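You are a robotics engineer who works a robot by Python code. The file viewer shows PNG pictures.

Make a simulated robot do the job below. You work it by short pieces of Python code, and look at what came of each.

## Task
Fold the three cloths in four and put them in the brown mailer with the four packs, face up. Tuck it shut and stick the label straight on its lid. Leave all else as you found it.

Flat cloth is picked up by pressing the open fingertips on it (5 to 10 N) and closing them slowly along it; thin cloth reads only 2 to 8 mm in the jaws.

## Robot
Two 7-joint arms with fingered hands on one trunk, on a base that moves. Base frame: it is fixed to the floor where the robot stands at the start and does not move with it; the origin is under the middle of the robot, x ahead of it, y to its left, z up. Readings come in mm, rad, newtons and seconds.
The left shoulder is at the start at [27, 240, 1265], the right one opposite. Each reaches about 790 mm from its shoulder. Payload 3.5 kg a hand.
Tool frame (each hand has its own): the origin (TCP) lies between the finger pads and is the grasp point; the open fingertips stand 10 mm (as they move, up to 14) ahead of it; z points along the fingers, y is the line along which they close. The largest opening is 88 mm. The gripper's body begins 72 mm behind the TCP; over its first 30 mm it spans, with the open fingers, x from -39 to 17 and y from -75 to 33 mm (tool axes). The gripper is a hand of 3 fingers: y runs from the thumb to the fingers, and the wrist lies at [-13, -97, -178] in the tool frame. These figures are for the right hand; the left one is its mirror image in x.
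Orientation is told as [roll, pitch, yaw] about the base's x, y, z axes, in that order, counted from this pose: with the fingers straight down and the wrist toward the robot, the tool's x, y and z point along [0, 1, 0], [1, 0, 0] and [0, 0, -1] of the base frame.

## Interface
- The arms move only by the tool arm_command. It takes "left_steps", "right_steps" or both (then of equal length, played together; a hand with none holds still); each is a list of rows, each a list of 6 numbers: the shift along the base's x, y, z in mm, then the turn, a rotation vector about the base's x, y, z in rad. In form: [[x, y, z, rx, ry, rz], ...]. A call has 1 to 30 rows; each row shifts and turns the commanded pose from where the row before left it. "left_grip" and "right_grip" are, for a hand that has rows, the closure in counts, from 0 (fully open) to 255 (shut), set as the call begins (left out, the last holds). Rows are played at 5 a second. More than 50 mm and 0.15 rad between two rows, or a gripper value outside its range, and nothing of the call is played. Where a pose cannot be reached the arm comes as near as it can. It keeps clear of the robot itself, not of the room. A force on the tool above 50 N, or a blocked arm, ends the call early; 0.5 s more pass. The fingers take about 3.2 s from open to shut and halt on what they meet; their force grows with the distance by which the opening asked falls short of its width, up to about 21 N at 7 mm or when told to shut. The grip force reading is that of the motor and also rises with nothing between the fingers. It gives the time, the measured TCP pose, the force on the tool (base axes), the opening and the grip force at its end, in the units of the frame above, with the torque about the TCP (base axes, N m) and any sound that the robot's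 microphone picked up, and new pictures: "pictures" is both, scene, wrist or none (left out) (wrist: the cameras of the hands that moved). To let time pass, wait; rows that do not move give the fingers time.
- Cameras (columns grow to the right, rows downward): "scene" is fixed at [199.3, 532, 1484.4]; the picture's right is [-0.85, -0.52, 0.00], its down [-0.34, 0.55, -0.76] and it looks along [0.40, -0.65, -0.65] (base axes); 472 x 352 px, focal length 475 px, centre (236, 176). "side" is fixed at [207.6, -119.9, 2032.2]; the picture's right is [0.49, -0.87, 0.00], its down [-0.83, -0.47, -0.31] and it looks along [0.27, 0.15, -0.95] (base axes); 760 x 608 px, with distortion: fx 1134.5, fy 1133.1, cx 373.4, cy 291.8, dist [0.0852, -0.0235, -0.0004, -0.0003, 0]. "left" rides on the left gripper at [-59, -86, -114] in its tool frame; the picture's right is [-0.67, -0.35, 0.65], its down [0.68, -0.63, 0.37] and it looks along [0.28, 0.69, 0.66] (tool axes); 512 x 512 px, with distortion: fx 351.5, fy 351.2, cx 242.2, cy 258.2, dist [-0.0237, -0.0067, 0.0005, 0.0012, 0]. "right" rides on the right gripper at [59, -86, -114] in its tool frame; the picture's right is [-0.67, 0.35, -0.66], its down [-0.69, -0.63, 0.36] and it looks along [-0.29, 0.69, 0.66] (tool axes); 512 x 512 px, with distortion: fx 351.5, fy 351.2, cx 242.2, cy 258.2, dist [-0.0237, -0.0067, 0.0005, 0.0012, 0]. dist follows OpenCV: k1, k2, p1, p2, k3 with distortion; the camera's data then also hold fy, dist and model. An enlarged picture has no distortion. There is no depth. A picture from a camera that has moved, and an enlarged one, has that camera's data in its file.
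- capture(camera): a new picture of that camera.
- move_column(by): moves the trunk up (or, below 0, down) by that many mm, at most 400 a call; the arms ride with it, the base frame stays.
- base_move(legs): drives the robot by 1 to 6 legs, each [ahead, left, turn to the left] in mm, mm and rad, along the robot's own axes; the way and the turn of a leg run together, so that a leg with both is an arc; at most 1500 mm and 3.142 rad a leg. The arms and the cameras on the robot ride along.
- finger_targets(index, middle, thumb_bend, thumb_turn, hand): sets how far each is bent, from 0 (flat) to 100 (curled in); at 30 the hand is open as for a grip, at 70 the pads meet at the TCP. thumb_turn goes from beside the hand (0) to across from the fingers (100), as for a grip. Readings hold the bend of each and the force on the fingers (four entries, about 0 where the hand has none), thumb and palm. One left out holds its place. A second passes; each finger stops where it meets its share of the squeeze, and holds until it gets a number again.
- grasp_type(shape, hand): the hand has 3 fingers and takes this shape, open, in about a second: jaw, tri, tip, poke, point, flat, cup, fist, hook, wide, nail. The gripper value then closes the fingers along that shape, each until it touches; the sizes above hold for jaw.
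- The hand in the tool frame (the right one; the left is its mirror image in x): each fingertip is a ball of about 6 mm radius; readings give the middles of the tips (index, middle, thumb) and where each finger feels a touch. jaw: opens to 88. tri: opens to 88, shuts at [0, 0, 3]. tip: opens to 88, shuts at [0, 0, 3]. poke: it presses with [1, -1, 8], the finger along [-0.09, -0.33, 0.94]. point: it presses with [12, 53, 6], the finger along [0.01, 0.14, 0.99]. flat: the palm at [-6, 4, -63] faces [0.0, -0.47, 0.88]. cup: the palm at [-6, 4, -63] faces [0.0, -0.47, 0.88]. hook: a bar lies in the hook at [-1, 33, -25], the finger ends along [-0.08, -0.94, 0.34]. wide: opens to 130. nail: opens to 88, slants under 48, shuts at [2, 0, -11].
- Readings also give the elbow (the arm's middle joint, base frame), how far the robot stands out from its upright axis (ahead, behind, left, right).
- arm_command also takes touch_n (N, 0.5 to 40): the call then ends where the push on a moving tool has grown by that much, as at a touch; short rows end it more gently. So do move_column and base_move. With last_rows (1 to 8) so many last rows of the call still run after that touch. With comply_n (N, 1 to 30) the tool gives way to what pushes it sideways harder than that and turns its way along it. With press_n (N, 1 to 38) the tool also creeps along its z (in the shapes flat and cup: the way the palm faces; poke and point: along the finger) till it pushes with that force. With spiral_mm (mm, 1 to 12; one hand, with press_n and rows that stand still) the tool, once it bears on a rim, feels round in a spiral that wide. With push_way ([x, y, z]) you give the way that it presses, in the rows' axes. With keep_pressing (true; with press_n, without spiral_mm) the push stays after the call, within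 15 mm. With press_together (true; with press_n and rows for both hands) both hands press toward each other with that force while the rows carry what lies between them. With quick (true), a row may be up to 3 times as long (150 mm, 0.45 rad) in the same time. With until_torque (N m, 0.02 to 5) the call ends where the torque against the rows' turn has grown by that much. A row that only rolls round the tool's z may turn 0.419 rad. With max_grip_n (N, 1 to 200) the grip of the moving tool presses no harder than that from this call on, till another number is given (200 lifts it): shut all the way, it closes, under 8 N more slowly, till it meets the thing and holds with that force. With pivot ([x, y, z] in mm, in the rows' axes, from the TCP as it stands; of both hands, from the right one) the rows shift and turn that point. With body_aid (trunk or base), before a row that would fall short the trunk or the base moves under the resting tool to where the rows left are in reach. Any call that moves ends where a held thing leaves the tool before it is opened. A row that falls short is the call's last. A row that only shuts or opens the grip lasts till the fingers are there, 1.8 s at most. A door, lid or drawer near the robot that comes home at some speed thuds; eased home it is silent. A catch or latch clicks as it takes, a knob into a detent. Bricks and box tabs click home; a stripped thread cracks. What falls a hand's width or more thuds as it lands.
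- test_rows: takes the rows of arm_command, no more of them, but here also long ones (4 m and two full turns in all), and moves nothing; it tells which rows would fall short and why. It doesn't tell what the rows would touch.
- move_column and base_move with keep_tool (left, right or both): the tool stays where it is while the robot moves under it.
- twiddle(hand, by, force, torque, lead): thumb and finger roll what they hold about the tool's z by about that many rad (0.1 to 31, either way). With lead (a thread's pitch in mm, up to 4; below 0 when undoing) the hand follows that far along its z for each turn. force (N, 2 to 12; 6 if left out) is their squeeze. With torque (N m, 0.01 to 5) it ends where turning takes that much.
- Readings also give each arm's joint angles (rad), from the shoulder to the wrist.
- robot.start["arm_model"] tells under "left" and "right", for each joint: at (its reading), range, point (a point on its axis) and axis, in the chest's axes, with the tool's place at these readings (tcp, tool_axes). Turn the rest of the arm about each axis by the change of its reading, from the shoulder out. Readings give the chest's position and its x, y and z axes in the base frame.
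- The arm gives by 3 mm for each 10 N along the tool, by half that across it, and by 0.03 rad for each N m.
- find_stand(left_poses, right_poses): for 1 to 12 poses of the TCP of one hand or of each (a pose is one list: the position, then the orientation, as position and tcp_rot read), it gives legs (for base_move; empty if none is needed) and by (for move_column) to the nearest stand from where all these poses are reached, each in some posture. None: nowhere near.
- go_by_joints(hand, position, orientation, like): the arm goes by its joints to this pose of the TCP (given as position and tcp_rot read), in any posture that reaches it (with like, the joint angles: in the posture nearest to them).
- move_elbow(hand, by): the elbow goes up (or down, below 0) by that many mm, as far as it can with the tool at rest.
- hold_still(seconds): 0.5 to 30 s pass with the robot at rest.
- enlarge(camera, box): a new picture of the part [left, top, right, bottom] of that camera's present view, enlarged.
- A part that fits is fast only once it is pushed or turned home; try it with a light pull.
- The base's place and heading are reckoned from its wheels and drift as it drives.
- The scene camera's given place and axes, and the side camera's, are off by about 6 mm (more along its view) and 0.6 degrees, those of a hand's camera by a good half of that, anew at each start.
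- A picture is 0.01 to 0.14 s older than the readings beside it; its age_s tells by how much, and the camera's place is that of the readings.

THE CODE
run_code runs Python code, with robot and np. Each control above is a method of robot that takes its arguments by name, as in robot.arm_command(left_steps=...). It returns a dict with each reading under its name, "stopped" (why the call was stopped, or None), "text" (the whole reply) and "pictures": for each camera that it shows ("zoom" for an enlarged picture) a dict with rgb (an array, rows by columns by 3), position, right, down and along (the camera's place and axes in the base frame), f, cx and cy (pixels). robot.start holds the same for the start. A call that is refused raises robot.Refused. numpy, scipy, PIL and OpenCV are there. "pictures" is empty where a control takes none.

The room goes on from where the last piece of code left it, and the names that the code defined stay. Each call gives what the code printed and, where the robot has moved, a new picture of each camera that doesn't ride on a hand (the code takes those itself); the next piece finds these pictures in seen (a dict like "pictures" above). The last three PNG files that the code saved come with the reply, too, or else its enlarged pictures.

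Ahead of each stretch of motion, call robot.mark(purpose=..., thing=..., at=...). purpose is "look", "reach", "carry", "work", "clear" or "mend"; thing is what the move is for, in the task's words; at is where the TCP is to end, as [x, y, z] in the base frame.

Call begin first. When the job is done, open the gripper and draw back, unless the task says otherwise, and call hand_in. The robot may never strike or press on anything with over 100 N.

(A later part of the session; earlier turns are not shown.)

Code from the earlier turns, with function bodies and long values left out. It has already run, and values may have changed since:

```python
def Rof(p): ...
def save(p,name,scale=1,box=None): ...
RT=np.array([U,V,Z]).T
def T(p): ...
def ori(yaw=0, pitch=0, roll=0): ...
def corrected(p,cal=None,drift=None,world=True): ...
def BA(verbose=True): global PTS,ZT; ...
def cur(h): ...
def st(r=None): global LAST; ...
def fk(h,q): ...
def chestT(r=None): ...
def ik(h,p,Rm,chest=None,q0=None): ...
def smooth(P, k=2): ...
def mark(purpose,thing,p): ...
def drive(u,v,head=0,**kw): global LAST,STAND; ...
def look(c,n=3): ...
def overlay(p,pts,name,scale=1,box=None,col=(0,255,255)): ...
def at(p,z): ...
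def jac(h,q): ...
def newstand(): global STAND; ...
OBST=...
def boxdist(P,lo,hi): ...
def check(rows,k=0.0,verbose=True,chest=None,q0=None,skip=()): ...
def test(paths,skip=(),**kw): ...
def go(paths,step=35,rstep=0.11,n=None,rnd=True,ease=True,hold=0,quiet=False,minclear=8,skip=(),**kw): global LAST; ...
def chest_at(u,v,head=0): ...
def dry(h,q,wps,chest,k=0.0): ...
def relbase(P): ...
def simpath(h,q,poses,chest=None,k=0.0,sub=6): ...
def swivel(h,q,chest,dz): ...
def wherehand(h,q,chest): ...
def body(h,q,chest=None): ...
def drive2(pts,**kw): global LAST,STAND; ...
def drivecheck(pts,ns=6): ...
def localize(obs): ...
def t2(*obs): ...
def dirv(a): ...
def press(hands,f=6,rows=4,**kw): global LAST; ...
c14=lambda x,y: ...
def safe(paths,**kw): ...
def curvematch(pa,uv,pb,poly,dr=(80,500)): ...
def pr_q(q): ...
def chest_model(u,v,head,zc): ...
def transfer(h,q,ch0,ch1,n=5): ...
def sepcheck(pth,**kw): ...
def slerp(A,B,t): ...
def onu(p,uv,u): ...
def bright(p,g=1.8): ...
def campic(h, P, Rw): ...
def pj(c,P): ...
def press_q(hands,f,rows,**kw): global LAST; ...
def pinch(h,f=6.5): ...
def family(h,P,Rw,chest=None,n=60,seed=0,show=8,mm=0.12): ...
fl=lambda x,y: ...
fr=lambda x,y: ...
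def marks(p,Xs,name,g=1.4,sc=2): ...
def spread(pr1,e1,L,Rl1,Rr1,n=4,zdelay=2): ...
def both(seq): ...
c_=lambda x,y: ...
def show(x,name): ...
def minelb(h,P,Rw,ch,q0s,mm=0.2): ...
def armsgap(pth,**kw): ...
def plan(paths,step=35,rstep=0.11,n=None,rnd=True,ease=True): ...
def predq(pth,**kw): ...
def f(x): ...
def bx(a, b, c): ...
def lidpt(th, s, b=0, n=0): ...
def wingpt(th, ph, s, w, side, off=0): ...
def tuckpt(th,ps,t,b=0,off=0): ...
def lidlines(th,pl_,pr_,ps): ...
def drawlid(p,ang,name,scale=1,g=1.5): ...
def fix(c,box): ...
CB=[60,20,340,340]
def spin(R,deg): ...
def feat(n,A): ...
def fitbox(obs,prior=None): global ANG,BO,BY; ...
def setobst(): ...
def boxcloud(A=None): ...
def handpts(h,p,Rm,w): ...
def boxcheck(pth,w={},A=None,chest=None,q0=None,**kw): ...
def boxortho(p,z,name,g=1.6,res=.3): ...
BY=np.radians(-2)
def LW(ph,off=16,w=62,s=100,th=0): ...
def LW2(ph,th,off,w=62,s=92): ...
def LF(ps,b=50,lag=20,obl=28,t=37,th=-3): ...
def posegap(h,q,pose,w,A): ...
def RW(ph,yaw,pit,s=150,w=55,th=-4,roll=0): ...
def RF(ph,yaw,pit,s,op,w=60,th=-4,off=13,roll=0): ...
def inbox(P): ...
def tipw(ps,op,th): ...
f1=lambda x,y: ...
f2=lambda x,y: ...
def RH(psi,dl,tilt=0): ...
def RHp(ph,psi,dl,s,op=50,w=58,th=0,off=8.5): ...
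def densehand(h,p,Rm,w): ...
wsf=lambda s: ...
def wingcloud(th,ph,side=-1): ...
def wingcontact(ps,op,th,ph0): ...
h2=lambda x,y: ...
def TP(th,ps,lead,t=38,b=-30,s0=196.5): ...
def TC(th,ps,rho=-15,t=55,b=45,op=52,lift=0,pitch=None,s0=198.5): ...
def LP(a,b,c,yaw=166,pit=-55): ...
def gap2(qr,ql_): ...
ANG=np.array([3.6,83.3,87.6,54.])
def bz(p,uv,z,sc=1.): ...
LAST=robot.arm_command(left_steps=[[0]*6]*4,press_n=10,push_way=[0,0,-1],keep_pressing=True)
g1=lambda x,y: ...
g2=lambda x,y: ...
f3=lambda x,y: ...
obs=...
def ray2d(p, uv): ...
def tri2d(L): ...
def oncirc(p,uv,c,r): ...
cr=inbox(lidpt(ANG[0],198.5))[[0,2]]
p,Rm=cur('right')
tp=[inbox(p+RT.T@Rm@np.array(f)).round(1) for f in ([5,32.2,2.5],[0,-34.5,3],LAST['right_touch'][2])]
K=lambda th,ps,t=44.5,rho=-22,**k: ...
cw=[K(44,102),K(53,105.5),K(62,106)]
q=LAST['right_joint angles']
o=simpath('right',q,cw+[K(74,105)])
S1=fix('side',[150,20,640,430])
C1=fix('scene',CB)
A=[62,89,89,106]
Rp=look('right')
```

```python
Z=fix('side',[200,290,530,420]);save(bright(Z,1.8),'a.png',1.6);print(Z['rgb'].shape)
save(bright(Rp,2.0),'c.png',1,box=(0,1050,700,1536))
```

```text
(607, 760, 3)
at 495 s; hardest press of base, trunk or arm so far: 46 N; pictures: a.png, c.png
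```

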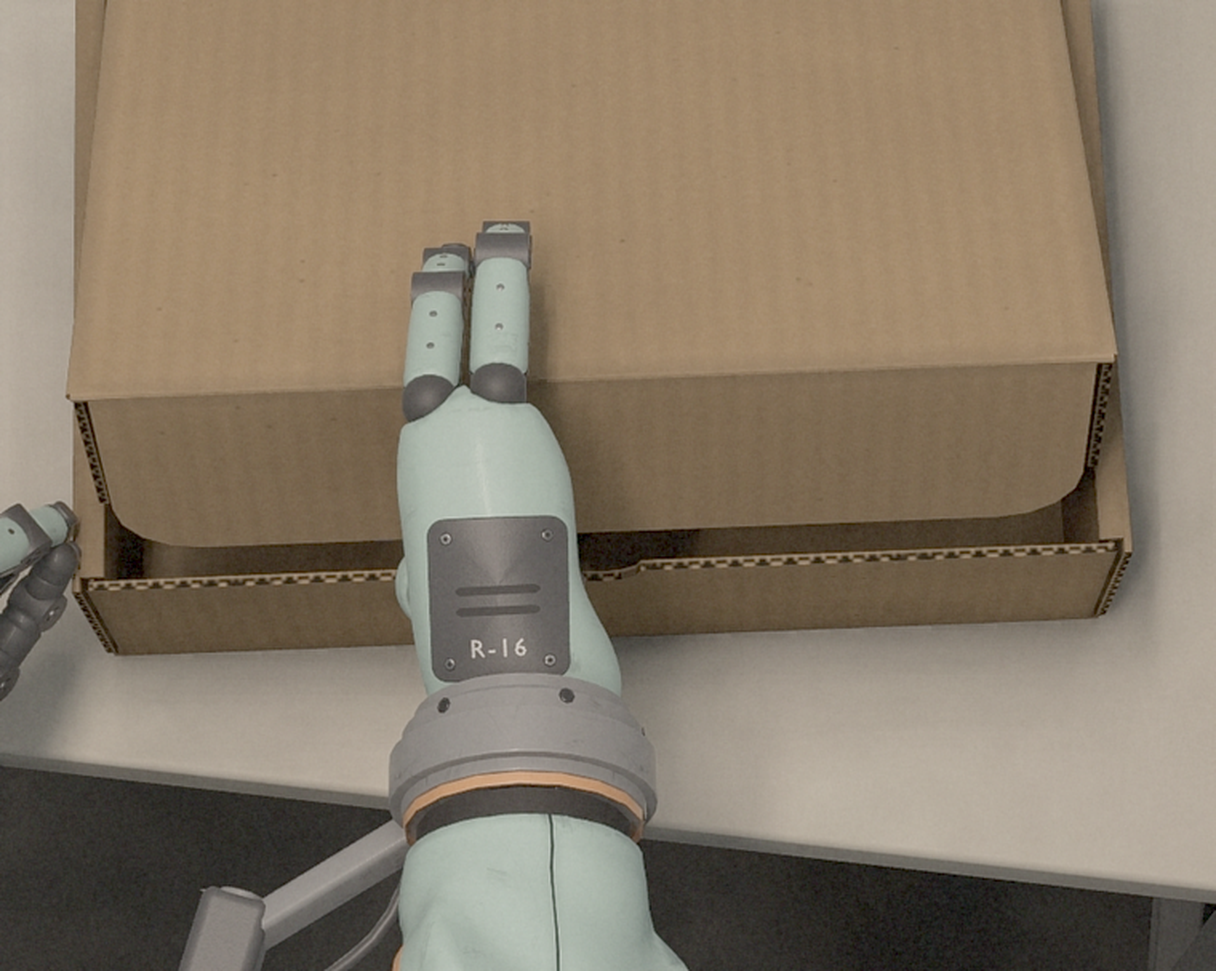

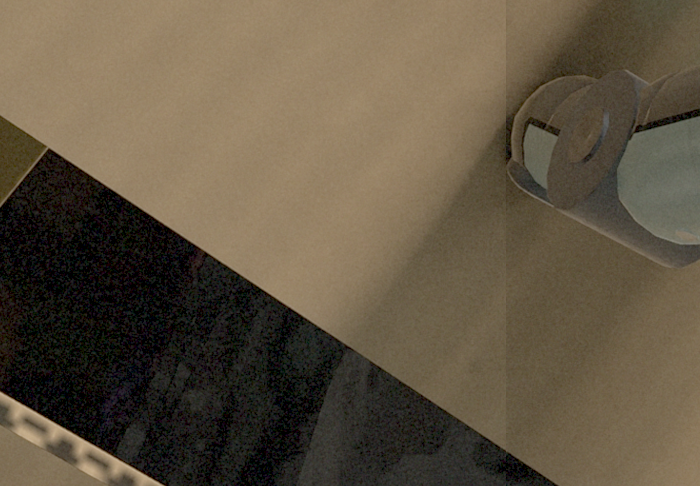

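```python
z_=lambda x,y:(x/1.6-.5,y/1.6-.5);r_=lambda x,y:(x-.5,1050+y-.5)
obs=[(Z,'cL',z_(88,399)),(Z,'cR',z_(1097,360)),(Z,'iFL',z_(104,579)),(Z,'iFR',z_(1098,540)),(Z,'bFR',z_(1098,617)),(Z,'bFL',z_(112,655)),(S1,'iBL',(137,270)),(S1,'iBR',(516,257)),(Rp,'cL',f3(94,154)),(Rp,'cR',f3(936,1010))]
fitbox(obs,prior=[61,89,89,105]);yb=np.degrees(BY)
tip=tri2d([(Z,z_(250,546)),(Z,z_(380,541)),(Z,z_(600,532)),(Z,z_(950,518)),(Rp,r_(5,119)),(Rp,r_(555,484))]);wall=tri2d([(Z,z_(250,574)),(Z,z_(380,569)),(Z,z_(700,556)),(Z,z_(950,546)),(Rp,r_(2,393)),(Rp,r_(160,484))])
print('tip',tip,np.linalg.norm(tip[0]),'wall',wall);cr=inbox(lidpt(ANG[0],198.5))[[0,2]];d=tip[0]-cr;print(cr,np.linalg.norm(d),np.degrees(np.arctan2(-d[0],d[1]))%360-ANG[0])
p,Rm=cur('right');tp=[inbox(p+RT.T@Rm@np.array(f)).round(1) for f in ([5,32.2,2.5],[0,-31.5,2])];print(tp,np.linalg.norm(tp[1][[0,2]]-cr))
```

```text
box [ 623.5 -116.3    7.3] lid,wL,wR,tuck [ 61.8  89.   89.  105. ] res mm [0.5 1.8 1.  1.  2.2 0.2 1.2 0.9 3.5 6.3]
tip (array([-195.5,   16.8]), array([ 0.6,  0.4, -0.1, -0.8, -0. ,  0. ])) 196.22051370842956 wall (array([-196.7,  -10. ]), array([ 0.6,  0.4, -0.3, -0.8, -0. ,  0. ]))
[-175.    93.7] 79.54708978581431 103.23006912329615
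[array([-144.4,   36.1,   94.4]), array([-193.4,   31.3,   53.6])] 44.08157968528595
at 495 s; hardest press of base, trunk or arm so far: 46 N; pictures: none, as the robot has not moved
```

```python
K=lambda th,ps,t=43.3,rho=-22,**k:TC(th,ps,rho,t=t,b=31.3,op=50,**k)
off=cur('right')[0]-K(61.8,103.2,pitch=40.2)[0];print(off)
K2=lambda *a,**k:(K(*a,**k)[0]+off,K(*a,**k)[1])
cw=[K2(64,108.5,pitch=42),K2(69,109,pitch=45),K2(74,107,pitch=48)]
mark('work','tuck flap and lid of the mailer',cw[-1][0])
go({'right':cw},step=5,rstep=.05,skip=('box',),touch_n=7)
Z=fix('side',[200,170,530,420]);save(bright(Z,1.8),'a.png',1.4)
Rp=look('right');save(bright(Rp,1.6),'c.png',.5);print(LAST.get('right_touch'),LAST['right_fingertips'])
```

```text
[ 1.2  0.  -1.2]
t 497.4 stopped None base [ 81.9 267.1 -21. ] chest [  91.3  261.  1161.4] bow 7.2 out [510.0, 250.0, 300.0, 560.0] trunk [-237.0, 217.0]
  left [411.1  18.9 881.9] ypr [148.1 -57.9   0.4] F [2.3 1.1 9.3] w 4.3 gf 3.0 ff [0.1, 11.9, 0.1, 0.0, 0.1, 0.1] elb [ 481.1  294.8 1116.1] q [1.56, 0.17, -1.5, 1.75, 1.53, -1.75, -0.83]
  right [ 443.5 -108.3  922.8] ypr [ 7.4 47.8 -0.1] F [ 0.8 -1.4  3.4] w 51.2 gf 0.1 ff [0.0, 0.1, 0.0, 0.0, 3.0, 0.0] elb [ -31.9 -202.8  972. ] q [0.04, 0.94, -0.29, 2.17, 0.14, -0.26, 0.83]
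  >> right joints allow a turn about the tool's z of: [1.396, -4.189] | hardest press of base, trunk or arm so far: 46 N | stops so far: 2
[None, None, [0.3, -29.0, 7.6]] [[5.0, 32.2, 2.5], [-9.6, 32.3, 3.2], [0.3, -31.6, 2.8]]
at 497 s; hardest press of base, trunk or arm so far: 46 N; pictures: scene, side, a.png, c.png
```

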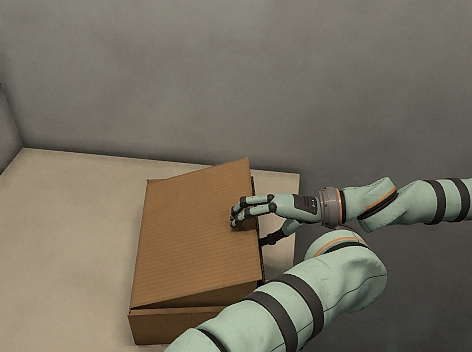

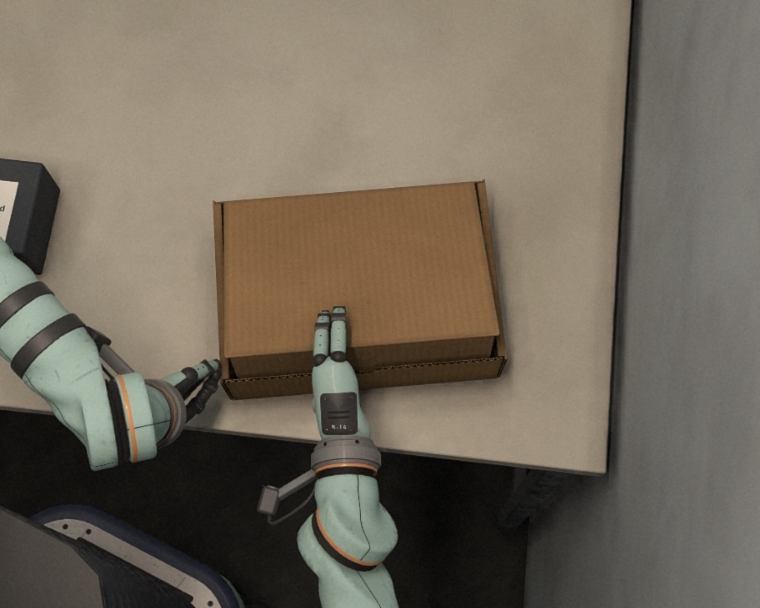

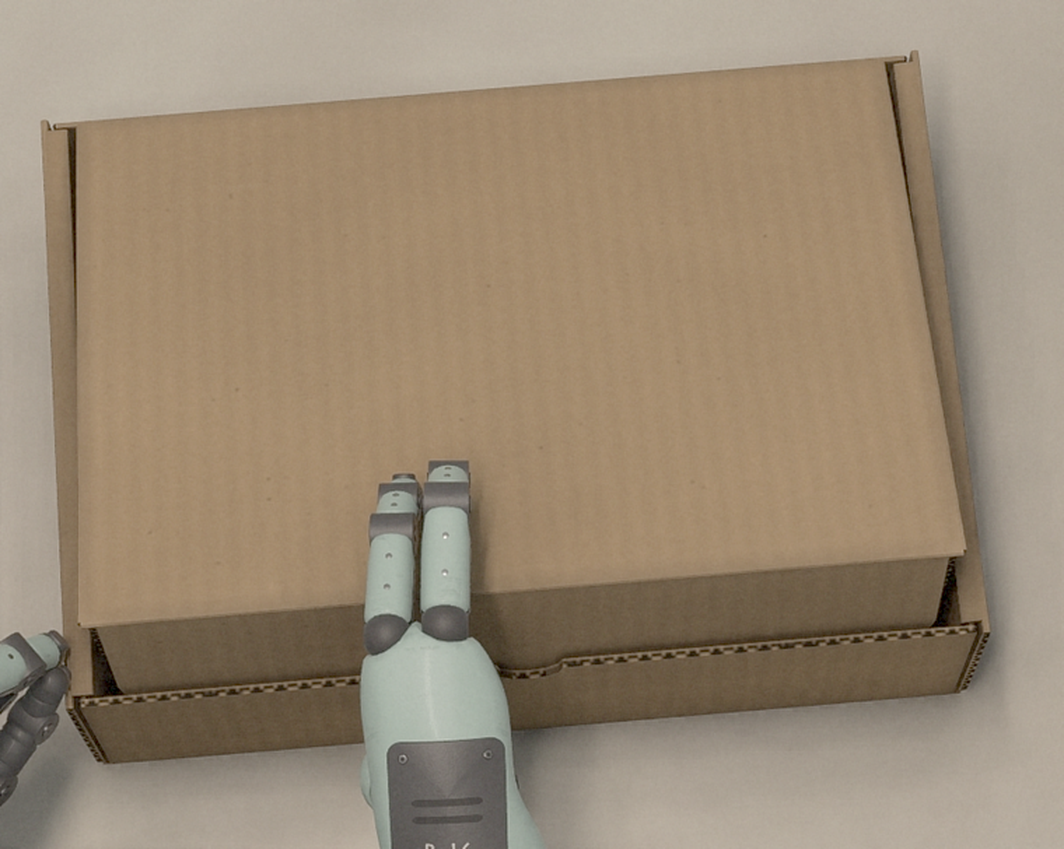

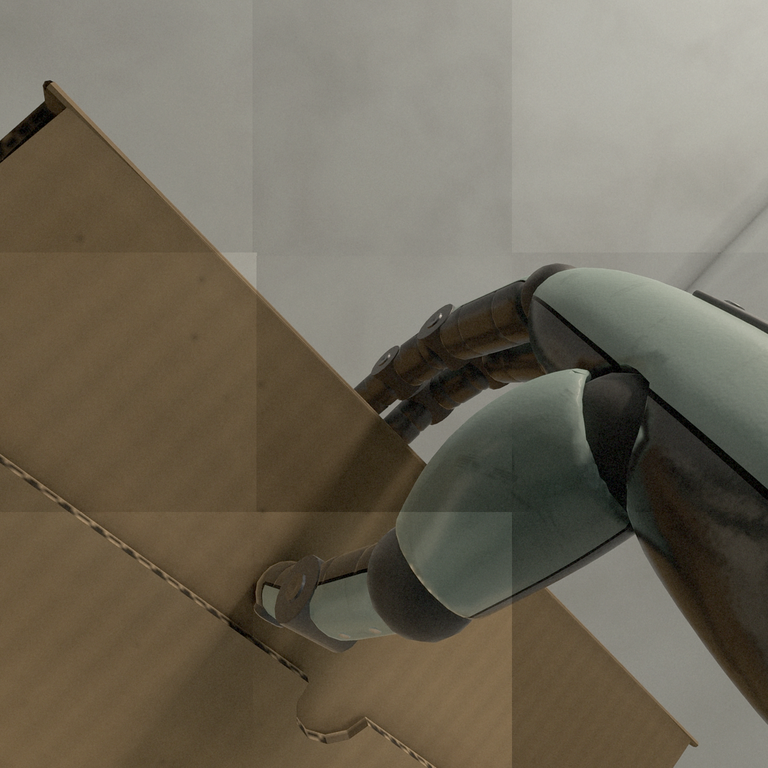

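```python
z_=lambda x,y:(x/1.4-.5,y/1.4-.5);f3=lambda x,y:(x/.5-.5,y/.5-.5)
obs=[(Z,'cL',z_(96,625)),(Z,'cR',z_(946,555)),(Z,'iFL',z_(93,695)),(Z,'iFR',z_(960,623)),(Z,'bFR',z_(959,693)),(Z,'bFL',z_(104,763)),(Z,'iBL',z_(69,128)),(Z,'iBR',z_(893,62)),(Rp,'cL',f3(65,107)),(Rp,'cR',f3(689,741))]
fitbox(obs,prior=[74,89,89,105]);yb=np.degrees(BY)
p,Rm=cur('right');ft=np.array([-2,32.2,3]);F0=inbox(p+RT.T@Rm@ft);r0=np.hypot(F0[0],F0[2]);a0=np.degrees(np.arctan2(-F0[0],F0[2]));print(F0,r0,a0,'gap to panel',r0*np.sin(np.radians(ANG[0]-a0))-8)
def FP(al,pit,r=None,yw=None):
    r=r or r0;R_=ori(7.4 if yw is None else yw,pit);a=np.radians(al);return (bx(-r*np.sin(a),F0[1],r*np.cos(a))-RT.T@R_@ft,R_)
cw=[FP(a0+2.5,36),FP(a0+8,22),FP(85,14)]
q=LAST['right_joint angles'];o=simpath('right',q,cw+[FP(89,14)])
for i,(ps,A) in enumerate(zip(cw+[FP(89,14)],[[76,89,89,100],[81,89,89,96],[88,89,89,91],[90,89,89,90]])): print(ps[0].round(),posegap('right',o[6*i+5][0],ps,52,A),o[6*i+5][0].round(2))
```

```text
box [ 629.9 -105.9   10.1] lid,wL,wR,tuck [ 74.5  89.   89.  105. ] res mm [1.  1.3 0.3 0.4 1.6 1.7 0.1 0.6 2.5 9. ]
[-160.2   27.4   56.6] 169.9208768724848 70.53065080079239 gap to panel 3.6472291845266884
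[ 437. -109.  921.] ({'panel': (2, 'tip'), 'tuck': (12, 'ttip'), 'walls': (10, 'ttip')}, (73, 'cam', 'wrist')) [ 0.2  1.1 -0.4  2.2  0.4 -0.5  0.9]
[ 430. -110.  913.] ({'panel': (1, 'tip'), 'tuck': (21, 'ttip'), 'walls': (19, 'ttip')}, (63, 'cam', 'wrist')) [ 0.4  1.3 -0.6  2.2  0.7 -0.7  1. ]
[ 427. -111.  898.] ({'panel': (2, 'tip'), 'tuck': (23, 'tip'), 'walls': (22, 'ttip')}, (59, 'cam', 'wrist')) [ 0.5  1.3 -0.7  2.2  0.9 -0.8  0.9]
[ 426. -111.  886.] ({'panel': (-2, 'tip'), 'tuck': (21, 'tip'), 'walls': (23, 'ttip')}, (61, 'cam', 'wrist')) [ 0.5  1.3 -0.7  2.2  0.8 -0.8  0.9]
at 497 s; hardest press of base, trunk or arm so far: 46 N; pictures: none, as the robot has not moved
```

```python
mark('work','lid of the mailer',FP(88,14)[0])
go({'right':[FP(a0+2.5,36),FP(a0+8,22),FP(85,14),FP(89.5,14)]},step=6,rstep=.07,skip=('box',),touch_n=8)
p,Rm=cur('right');print('fingertip',inbox(p+RT.T@Rm@ft),LAST.get('right_touch'),LAST['right_fingertips'])
Z=fix('side',[200,170,530,420]);save(bright(Z,1.8),'a.png',1.4)
Rp=look('right');save(bright(Rp,1.6),'c.png',.5);Lp=look('left');save(bright(Lp,1.6),'b.png',.5)
```

```text
t 500.5 stopped None base [ 81.9 267.1 -21. ] chest [  92.6  261.  1160.4] bow 7.3 out [510.0, 250.0, 300.0, 590.0] trunk [-237.0, 217.0]
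  left [411.2  18.9 881.7] ypr [148.1 -57.9   0.4] F [2.  1.2 9.7] w 4.3 gf 2.9 ff [0.0, 12.4, 0.0, 0.0, 0.0, 0.0] elb [ 481.2  294.8 1115. ] q [1.56, 0.17, -1.5, 1.75, 1.54, -1.76, -0.83]
  right [ 428.  -110.3  884.6] ypr [ 7.  14.3  0.1] F [ 0.6 -1.1  1. ] w 51.2 gf 0.0 ff [0.0, 1.8, 0.0, 0.1, 0.0, 0.1] elb [  39.6 -269.9 1078. ] q [0.5, 1.3, -0.69, 2.22, 0.83, -0.81, 0.96]
  >> right joints allow a turn about the tool's z of: [1.745, -0.349] | hardest press of base, trunk or arm so far: 46 N | stops so far: 2
fingertip [-167.8   27.5    1.7] [None, [-7.8, 30.8, 9.6], None] [[4.2, 31.0, 3.1], [-9.6, 31.2, 3.4], [0.2, -33.3, 2.8]]
at 500 s; hardest press of base, trunk or arm so far: 46 N; pictures: scene, side, a.png, c.png, b.png
```

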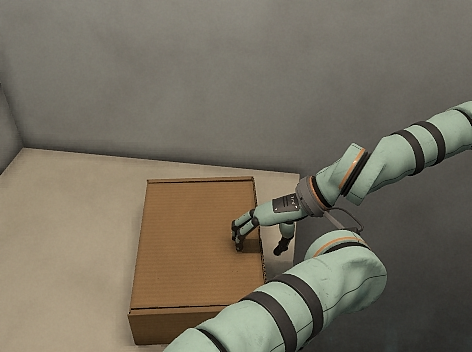

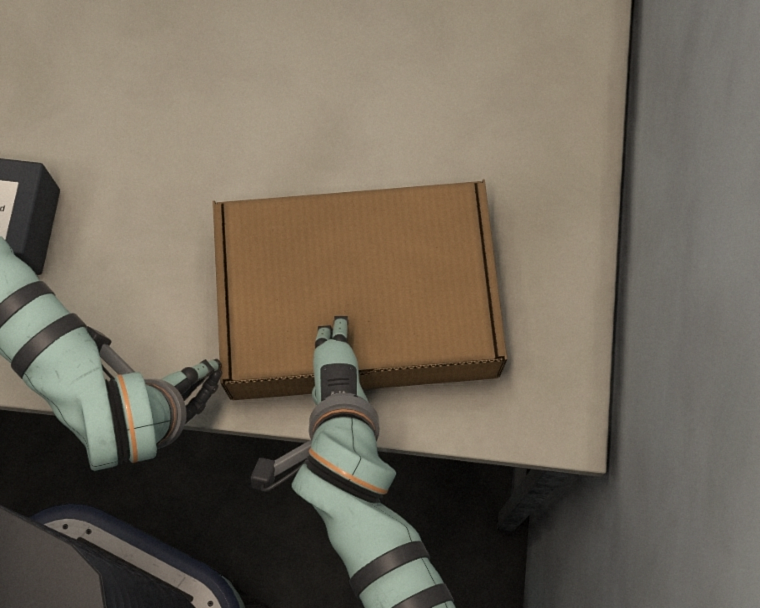

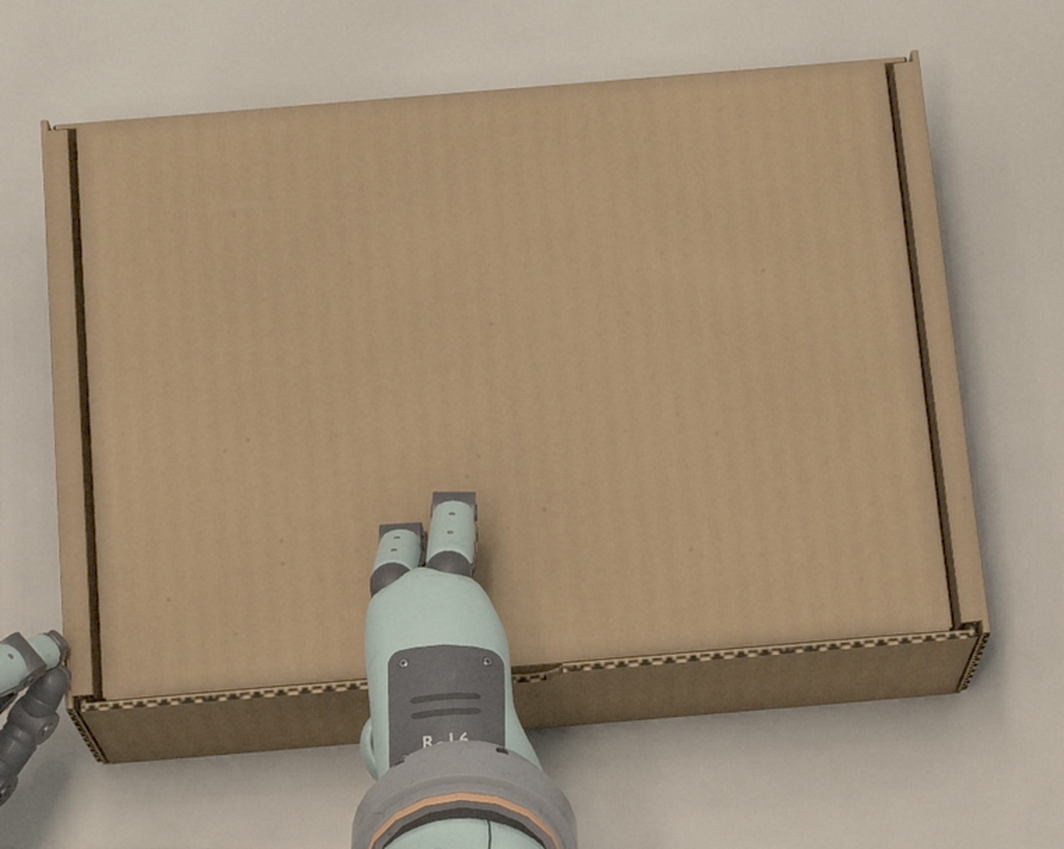

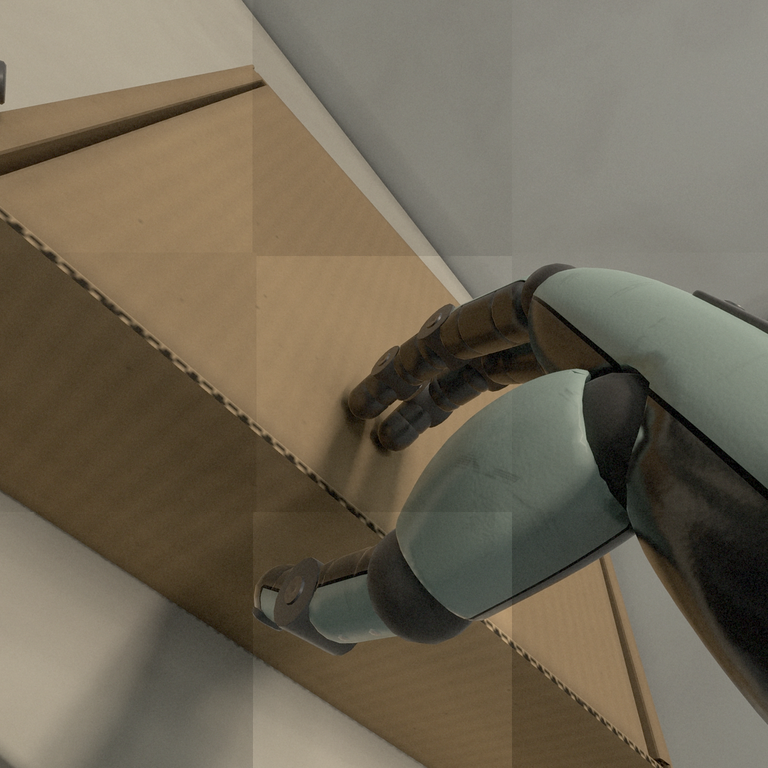

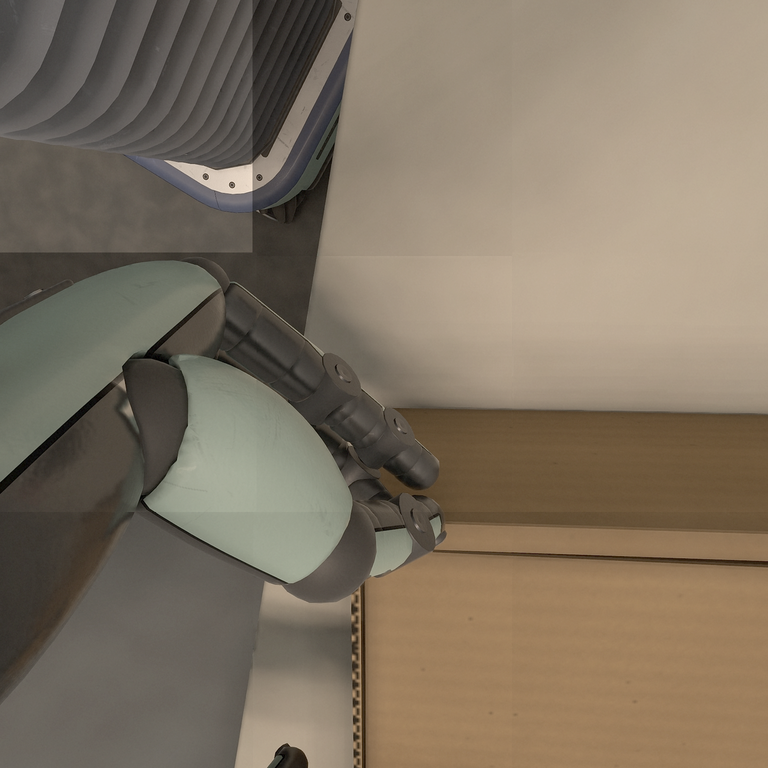

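```python
mark('work','lid of the mailer',cur('right')[0]+[0,0,-4])
LAST=robot.arm_command(right_steps=[[0,0,-1.3,0,0,0]]*3+[[0]*6]*2,touch_n=6);st()
p,Rm=cur('right');print('fingertip',inbox(p+RT.T@Rm@ft),LAST.get('right_touch'),LAST['right_fingertips'])
Rp=look('right');save(bright(Rp,1.6),'c.png',.5)
D=fix('side',[0,130,170,330]);save(bright(D,1.3),'a.png',1)
print(PTS)
```

```text
t 501.9 stopped stopped in row 4 (right hand): the force on the tool changed by as much as was asked; the commanded pose now lies on the row's line, as far along as the tool got base [ 81.9 267.1 -21. ] chest [  92.4  261.1 1160.4] bow 7.3 out [510.0, 250.0, 300.0, 590.0] trunk [-237.0, 218.0]
  left [411.2  18.9 881.7] ypr [148.1 -57.9   0.4] F [2.3 1.1 9.5] w 4.3 gf 2.8 ff [0.0, 12.3, 0.0, 0.0, 0.1, 0.1] elb [ 481.2  294.8 1115. ] q [1.56, 0.17, -1.5, 1.75, 1.54, -1.75, -0.83]
  right [ 427.3 -110.9  883.9] ypr [ 7.  14.8  0. ] F [ 1.6 -1.6  2.9] w 51.5 gf 0.0 ff [0.0, 3.1, 0.1, 0.1, 0.0, 0.0] elb [  37.8 -269.1 1075.9] q [0.49, 1.3, -0.69, 2.22, 0.81, -0.8, 0.96]
  >> right joints allow a turn about the tool's z of: [1.745, -0.349] | hardest press of base, trunk or arm so far: 46 N | stops so far: 2 | stopped in row 4 (right hand): the force on the tool changed by as much as was asked; the commanded pose now lies on the row's line, as far along as the tool got
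fingertip [-168.6   27.     1.2] [None, [-8.0, 30.8, 9.6], None] [[4.2, 31.0, 3.1], [-9.3, 32.4, 3.4], [0.2, -33.3, 2.8]]
{'cov_tFR': array([433.8, 612.6, 825.7]), 'cov_tFL': array([415.9, 685.1, 825.5]), 'cov_tNR': array([386.4, 600.1, 825.7]), 'cov_bNR': array([386.6, 600.2, 804.9]), 'cov_lFR': array([423.1, 614.1, 826.1]), 'cov_lFL': array([407.4, 679. , 825.7]), 'cov_lNL': array([378.4, 671.1, 825.8]), 'cov_lNR': array([394.6, 606.6, 826. ]), 'lab_TL': array([426.9, 551.5, 879.5]), 'lab_TR': array([456.2, 480.9, 879.5]), 'pinkC': array([592.1, 610.8, 805.9]), 'pinkB': array([776.9, 681. , 809.4]), 'pinkD': array([561.4, 705.4, 805.5]), 'w_tFL': array([675.4, 598.1, 826.1]), 'w_tFR': array([702.3, 556.5, 826.1]), 'w_tNL': array([613.1, 557.8, 826.1]), 'w_tNR': array([640.5, 516.8, 825.9]), 'w_bNL': array([613.1, 557.7, 805.3]), 'w_bNR': array([639.7, 516. , 805.9]), 'bar_FR': array([384.9, 438.6, 877.2]), 'bar_FL': array([347.2, 531.1, 877.4]), 'box_iBR': array([676.5, -42.8, 808.5]), 'box_iBL': array([570.8, 213.5, 808.4]), 'box_bFL': array([381.8, 146.8, 805.8]), 'box_bFR': array([ 495.1, -127.9,  805.3]), 'box_tFR': array([ 495.5, -128.6,  886.7]), 'box_tFL': array([380.1, 146.7, 886.8]), 'wingR': array([ 704.7, -107.3, 1055.8]), 'wingL': array([ 544.4,  280.9, 1055.3]), 'lidL': array([ 572.2,  213.6, 1088. ]), 'tabFR': array([ 497.3, -229. ,  805. ]), 'clip_t1': array([410.4, 752.5, 825.9]), 'clip_t2': array([380.2, 713.2, 826.4]), 'clip_t4': array([351. , 797.7, 825.9]), 'clip_b3': array([320.6, 758.4, 805.5]), 'scr_t1': array([311.3, 649.5, 825.9]), 'scr_t4': array([264.7, 666.2, 826. ]), 'pinkA': array([649.8, 840.7, 804. ]), 'purp1': array([498.1, 773.1, 807.2]), 'lab_BR': array([350.2, 437.1, 879.5]), 'scr_t2': array([286.3, 579.7, 825.9]), 'scr_t3': array([240.6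, 597.1, 825.9]), 'scr_b3': array([240. , 596.6, 805.4]), 'scr_l2': array([279. , 586.9, 826. ]), 'scr_l3': array([250.8, 597. , 825.9]), 'lab_BL': array([321.5, 508. , 878.5]), 'cov_bNL': array([368.2, 672.8, 804.5]), 'clip_b2': array([380.1, 713.6, 804.8]), 'cv5': array([499.6, 109.1, 963.3]), 'cv5l': array([492.6, 102.2, 963. ]), 'grey1': array([796.1, 356. , 805.2]), 'cv6': array([569.8, 114.8, 827.6]), 'sc6': array([451.8,  68.2, 827. ]), 'purp2': array([447.4, 855.4, 828.5]), 'purp3': array([429.7, 812. , 805.6]), 'purp4': array([449.5, 801.8, 804.9]), 'purp5': array([567.8, 893.1, 817.4]), 'tabBL': array([ 654.8, 1109.7,  805.7])}
at 502 s; hardest press of base, trunk or arm so far: 46 N; pictures: scene, side, c.png, a.png
```

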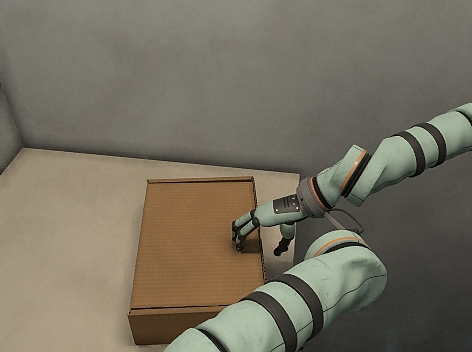

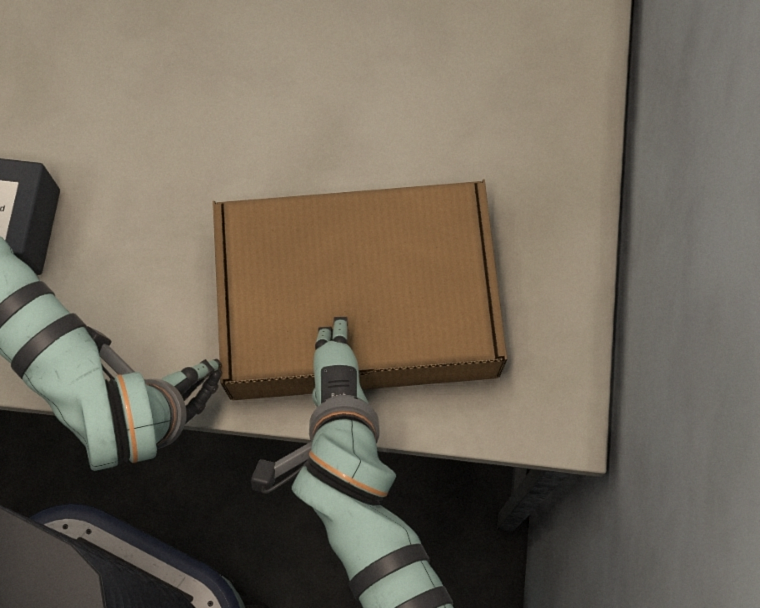

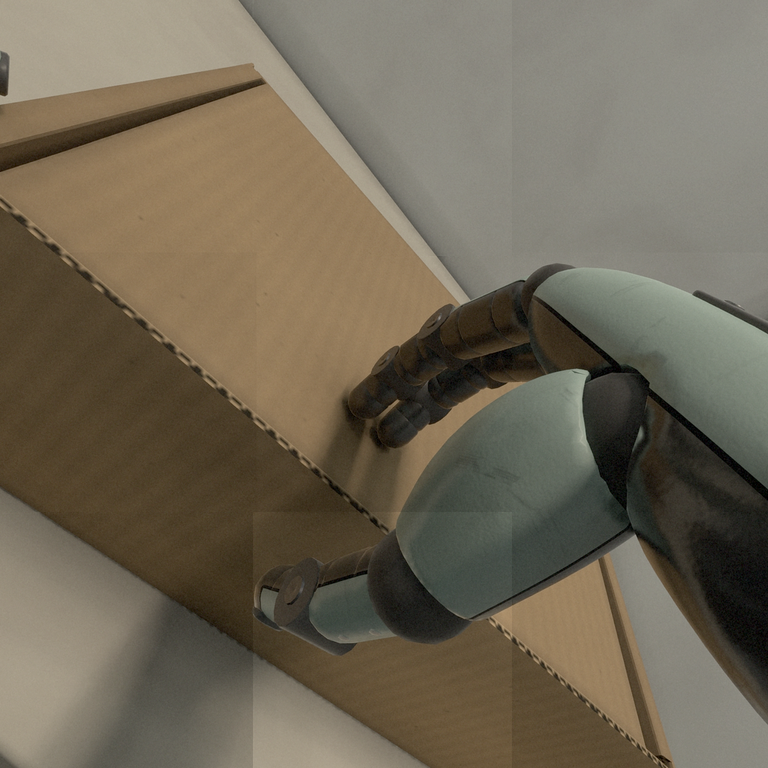

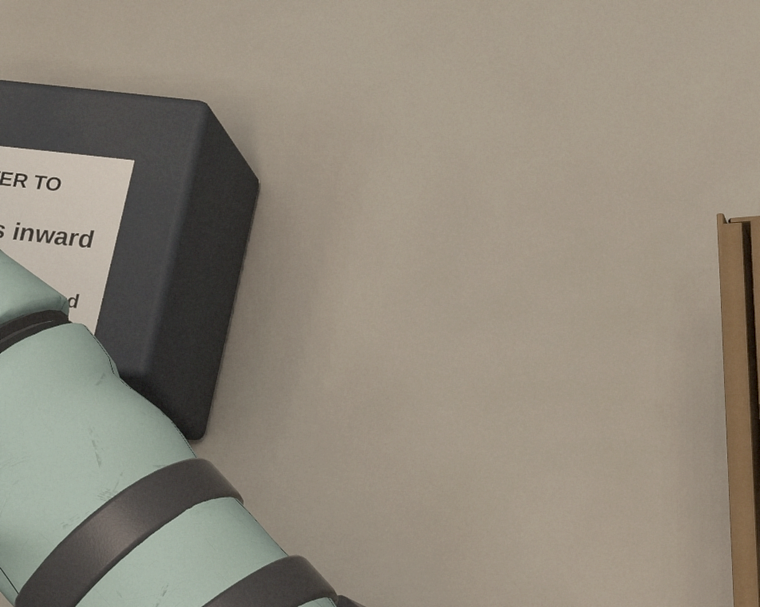

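```python
p,Rm=cur('right');tgt=(p+[-12,6,34],ori(6,22))
mark('clear','lid of the mailer',tgt[0])
go({'right':[(p+[-1,0,10],Rm),tgt]},step=10,skip=('box',))
Z=fix('side',[200,170,530,420]);save(bright(Z,1.8),'a.png',1.4)
Rp=look('right');save(bright(Rp,1.6),'c.png',.5);Lp=look('left');save(bright(Lp,1.6),'b.png',.5)
```

```text
t 503.3 stopped None base [ 81.9 267.1 -21. ] chest [  92.6  260.9 1160.4] bow 7.3 out [490.0, 250.0, 300.0, 600.0] trunk [-237.0, 218.0]
  left [411.2  18.8 881.7] ypr [148.1 -57.9   0.4] F [1.7 1.4 9.8] w 4.3 gf 2.5 ff [0.1, 12.5, 0.0, 0.1, 0.1, 0.0] elb [ 481.2  294.8 1115. ] q [1.56, 0.17, -1.5, 1.75, 1.54, -1.75, -0.83]
  right [ 415.5 -105.6  917.3] ypr [ 6.2 21.6 -0.1] F [ 1.3 -1.  -2.2] w 51.5 gf 0.0 ff [0.0, 0.0, 0.0, 0.0, 0.0, 0.0] elb [   9.9 -268.2 1083. ] q [0.35, 1.35, -0.54, 2.33, 0.67, -0.76, 1.07]
  >> right joints allow a turn about the tool's z of: [1.047, -0.349] | hardest press of base, trunk or arm so far: 46 N | stops so far: 2
at 503 s; hardest press of base, trunk or arm so far: 46 N; pictures: scene, side, a.png, c.png, b.png
```

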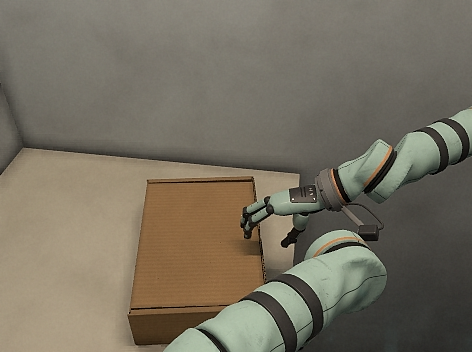

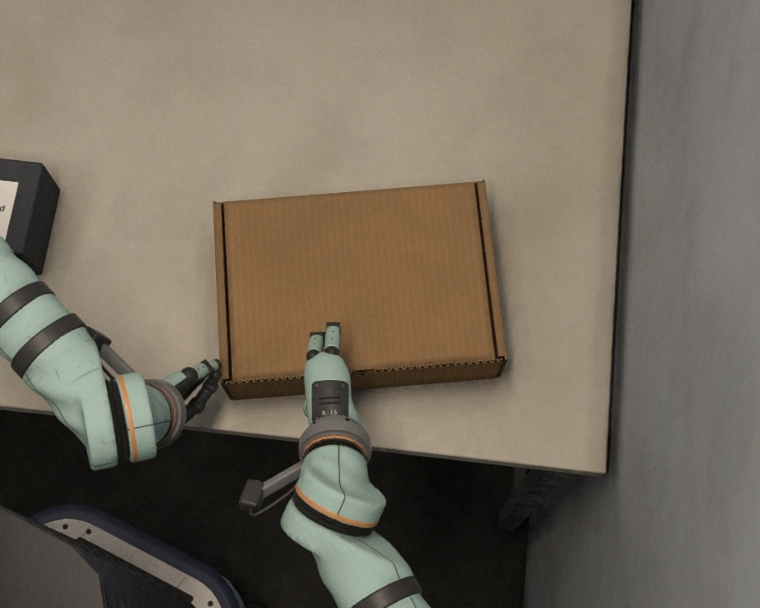

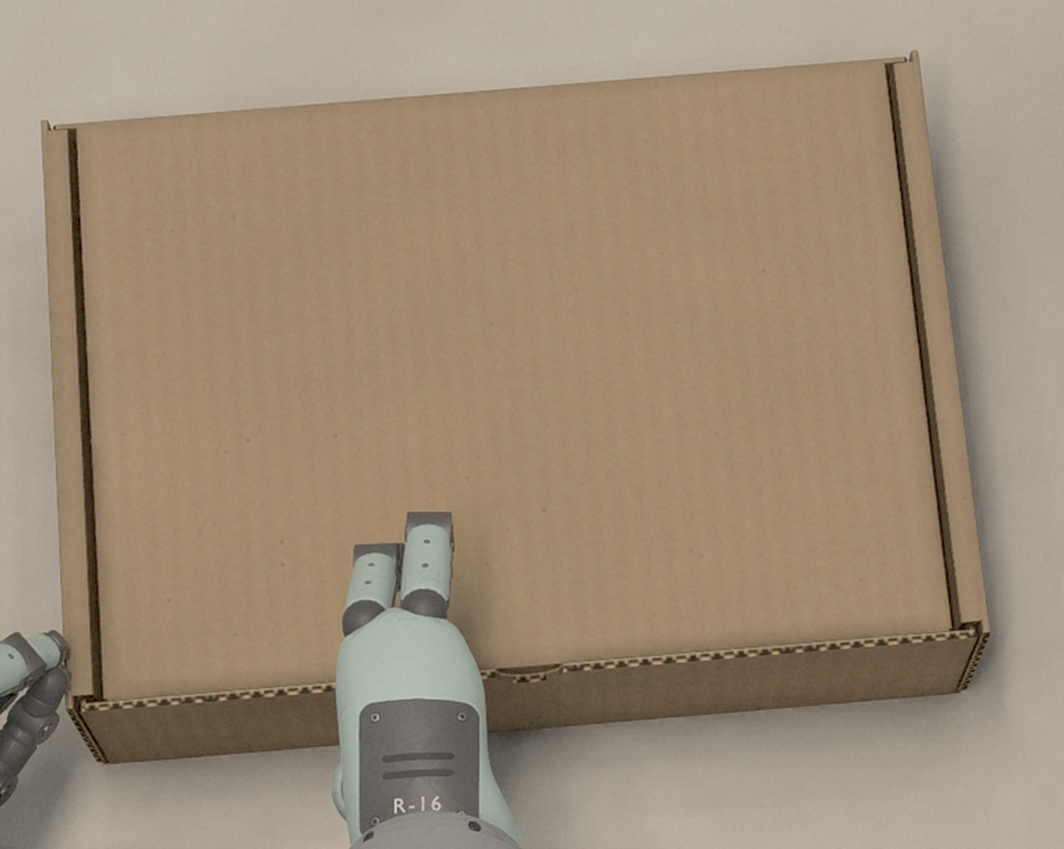

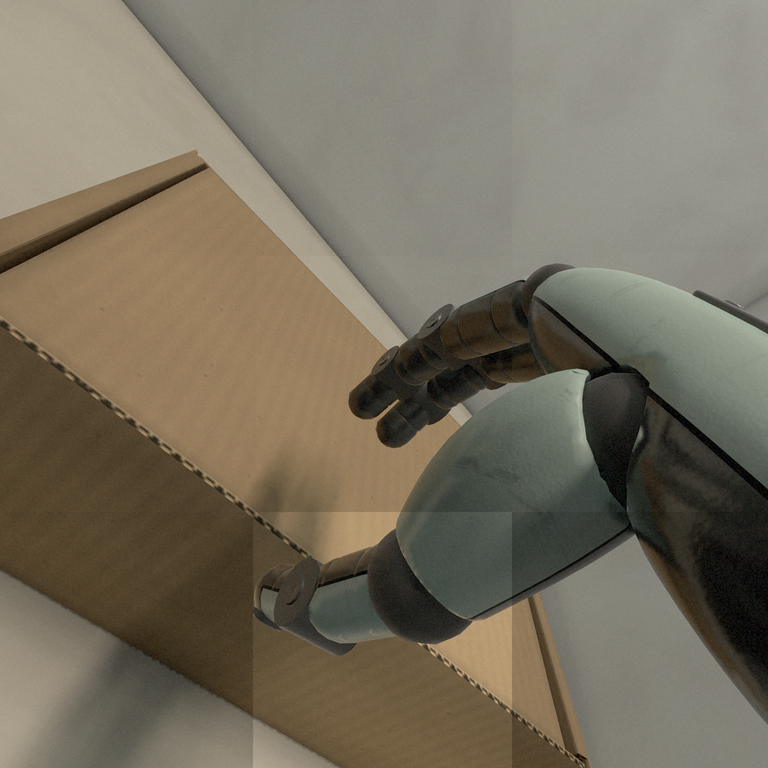

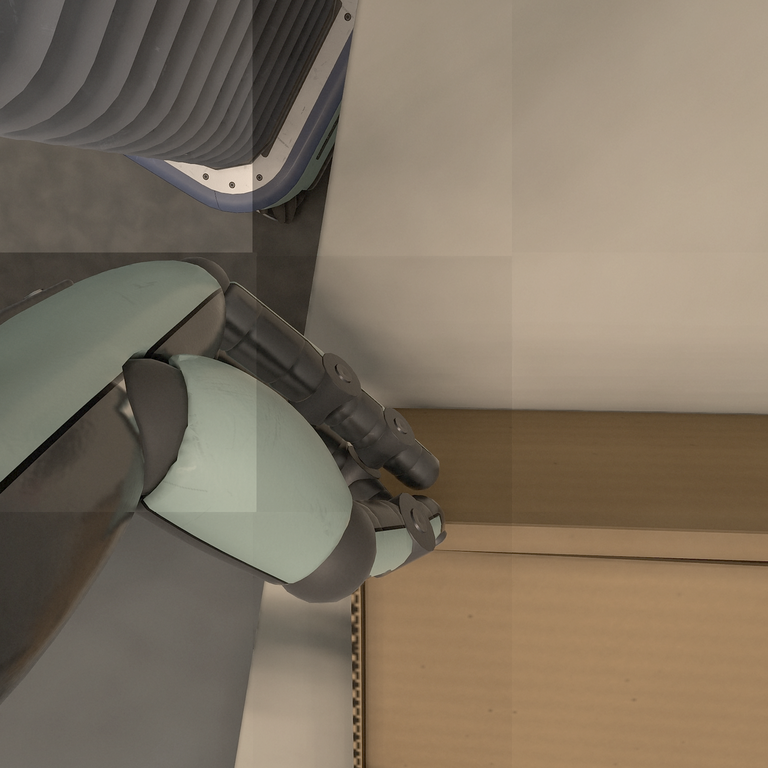

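```python
ANG=np.array([90,90,90,90.]); print(OBST)
for k in ('lab_TL','lab_TR','lab_BL','lab_BR','bar_FL','bar_FR'): print(k,T(PTS[k]).round(1))
q=LAST['right_joint angles'];ql=LAST['left_joint angles']
lw=[(cur('left')[0]+[0,6,35],ori(146,-58)),(np.array([500,0,985.]),ori(132,-56)),(np.array([560,-45,975.]),ori(122,-56))]
ol=simpath('left',ql,lw+[(np.array([572,-70,889.]),ori(122,-56)),(np.array([578,-105,889.]),ori(122,-58))]);dry('left',ql,lw,chestT());print([round(x[2],1) for x in ol[5::6]],ol[-1][0].round(2),ol[-1][1][3].round())
for pit,yw in [(62,-1),(50,-1),(62,15)]:
    rw=[(np.array([420,-60,945.]),ori(4,30)),(np.array([440,130,935.]),ori(yw,45)),(np.array([462,297,895.]),ori(yw,pit)),(np.array([507,297,880.]),ori(yw,pit))]
    o=simpath('right',q,rw);print(pit,yw,o[-1][0].round(2),gap2(o[-1][0],ol[17][0]));dry('right',q,rw,chestT())
    print(test({'right':rw}))
```

```text
{'wallL': ([-500, 768, 0], [1100, 900, 2000]), 'wallR': ([-500, -600, 0], [1100, -412, 2000]), 'wallB': ([1025, -600, 0], [1200, 900, 2000]), 'table': ([371, -410, 760], [1030, 760, 807]), 'disp': ([494, 236, 800], [636, 360, 883])}
lab_TL [612.1 334.2 879.5]
lab_TR [610.7 257.9 879.5]
lab_BL [498.1 336.7 878.5]
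lab_BR [495.9 260.2 879.5]
bar_FL [530.9 347.5 877.4]
bar_FR [528.4 247.7 877.2]
  left {} elbows [[489.0, 299.0, 1139.0], [510.0, 336.0, 1160.0], [498.0, 314.0, 1138.0]] err 0.0 lim {}
[np.float64(0.0), np.float64(0.0), np.float64(0.0), np.float64(0.0), np.float64(0.0)] [ 1.5 -0.1 -1.2  0.7  1.5 -1.4 -2.3] [ 438.  248. 1099.]
62 -1 [ 0.  -0.3 -1.   1.5 -1.8 -0.7  1.8] (149, 'palm', 'upper')
  right {'table': (26, 'cam'), 'disp': (51, 'palm')} elbows [[15.0, -251.0, 1027.0], [9.0, 32.0, 856.0], [23.0, 126.0, 873.0], [66.0, 127.0, 873.0]] err 1.3 lim {2: np.float64(0.12), 4: np.float64(0.02)}
14 rows: right hand would fall short: row 5, 6, 7, 8, 9, 10, 11, 12, 13 (row 5: the arm would meet the other arm; short by 35.0 mm and 0.052 rad; another posture of the arm reaches the last pose; with body_aid the robot looks for a place from which the rows are in reach)
right fingertips at the last pose, as now bent (base frame): [[361.0, 481.0, 905.0], [368.0, 468.0, 906.0], [335.0, 465.0, 849.0]]
  chk right {'table': (26, 'cam'), 'disp': (51, 'palm')} elbow end [ 62.8 132.3 875.2] err 2.1 limits {2: np.float64(0.11), 4: np.float64(0.03)}
  chk arms -51 ('wrist', 'palm')
None
50 -1 [-0.  -0.3 -0.9  1.6 -1.3 -0.7  1.2] (133, 'palm', 'upper')
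  right {'table': (58, 'cam'), 'disp': (52, 'palm')} elbows [[15.0, -251.0, 1027.0], [9.0, 32.0, 856.0], [18.0, 148.0, 882.0], [59.0, 151.0, 883.0]] err 1.3 lim {2: np.float64(0.05), 4: np.float64(0.02)}
14 rows: right hand would fall short: row 5, 6, 7, 8, 9, 10, 11, 12, 13, 14 (row 5: the arm would meet the other arm; short by 35.0 mm and 0.052 rad; another posture of the arm reaches the last pose; with body_aid the robot looks for a place from which the rows are in reach)
right fingertips at the last pose, as now bent (base frame): [[366.0, 483.0, 901.0], [372.0, 470.0, 901.0], [330.0, 463.0, 852.0]]
  chk right {'table': (58, 'cam'), 'disp': (52, 'palm')} elbow end [ 53.8 158.9 886.5] err 2.1 limits {2: np.float64(0.03), 4: np.float64(0.03)}
  chk arms -51 ('wrist', 'palm')
None
62 15 [ 0.2 -0.1 -1.   1.6 -1.5 -0.5  1.6] (151, 'palm', 'upper')
  right {'table': (31, 'cam'), 'disp': (49, 'palm')} elbows [[15.0, -251.0, 1027.0], [67.0, -124.0, 892.0], [45.0, 57.0, 856.0], [87.0, 59.0, 859.0]] err 0.3 lim {4: np.float64(0.03)}
14 rows: right hand would fall short: row 5, 6, 7, 8, 9, 10, 11, 12, 13 (row 5: the arm would meet the other arm; short by 23.0 mm and 0.035 rad; another posture of the arm reaches the last pose; with body_aid the robot looks for a place from which the rows are in reach)
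right fingertips at the last pose, as now bent (base frame): [[358.0, 484.0, 905.0], [367.0, 474.0, 906.0], [337.0, 462.0, 849.0]]
  chk right {'table': (31, 'cam'), 'disp': (49, 'palm')} elbow end [ 84.8  61.  859. ] err 0.1 limits {4: np.float64(0.03)}
  chk arms -55 ('wrist', 'palm')
None
at 503 s; hardest press of base, trunk or arm so far: 46 N; pictures: scene, side
```

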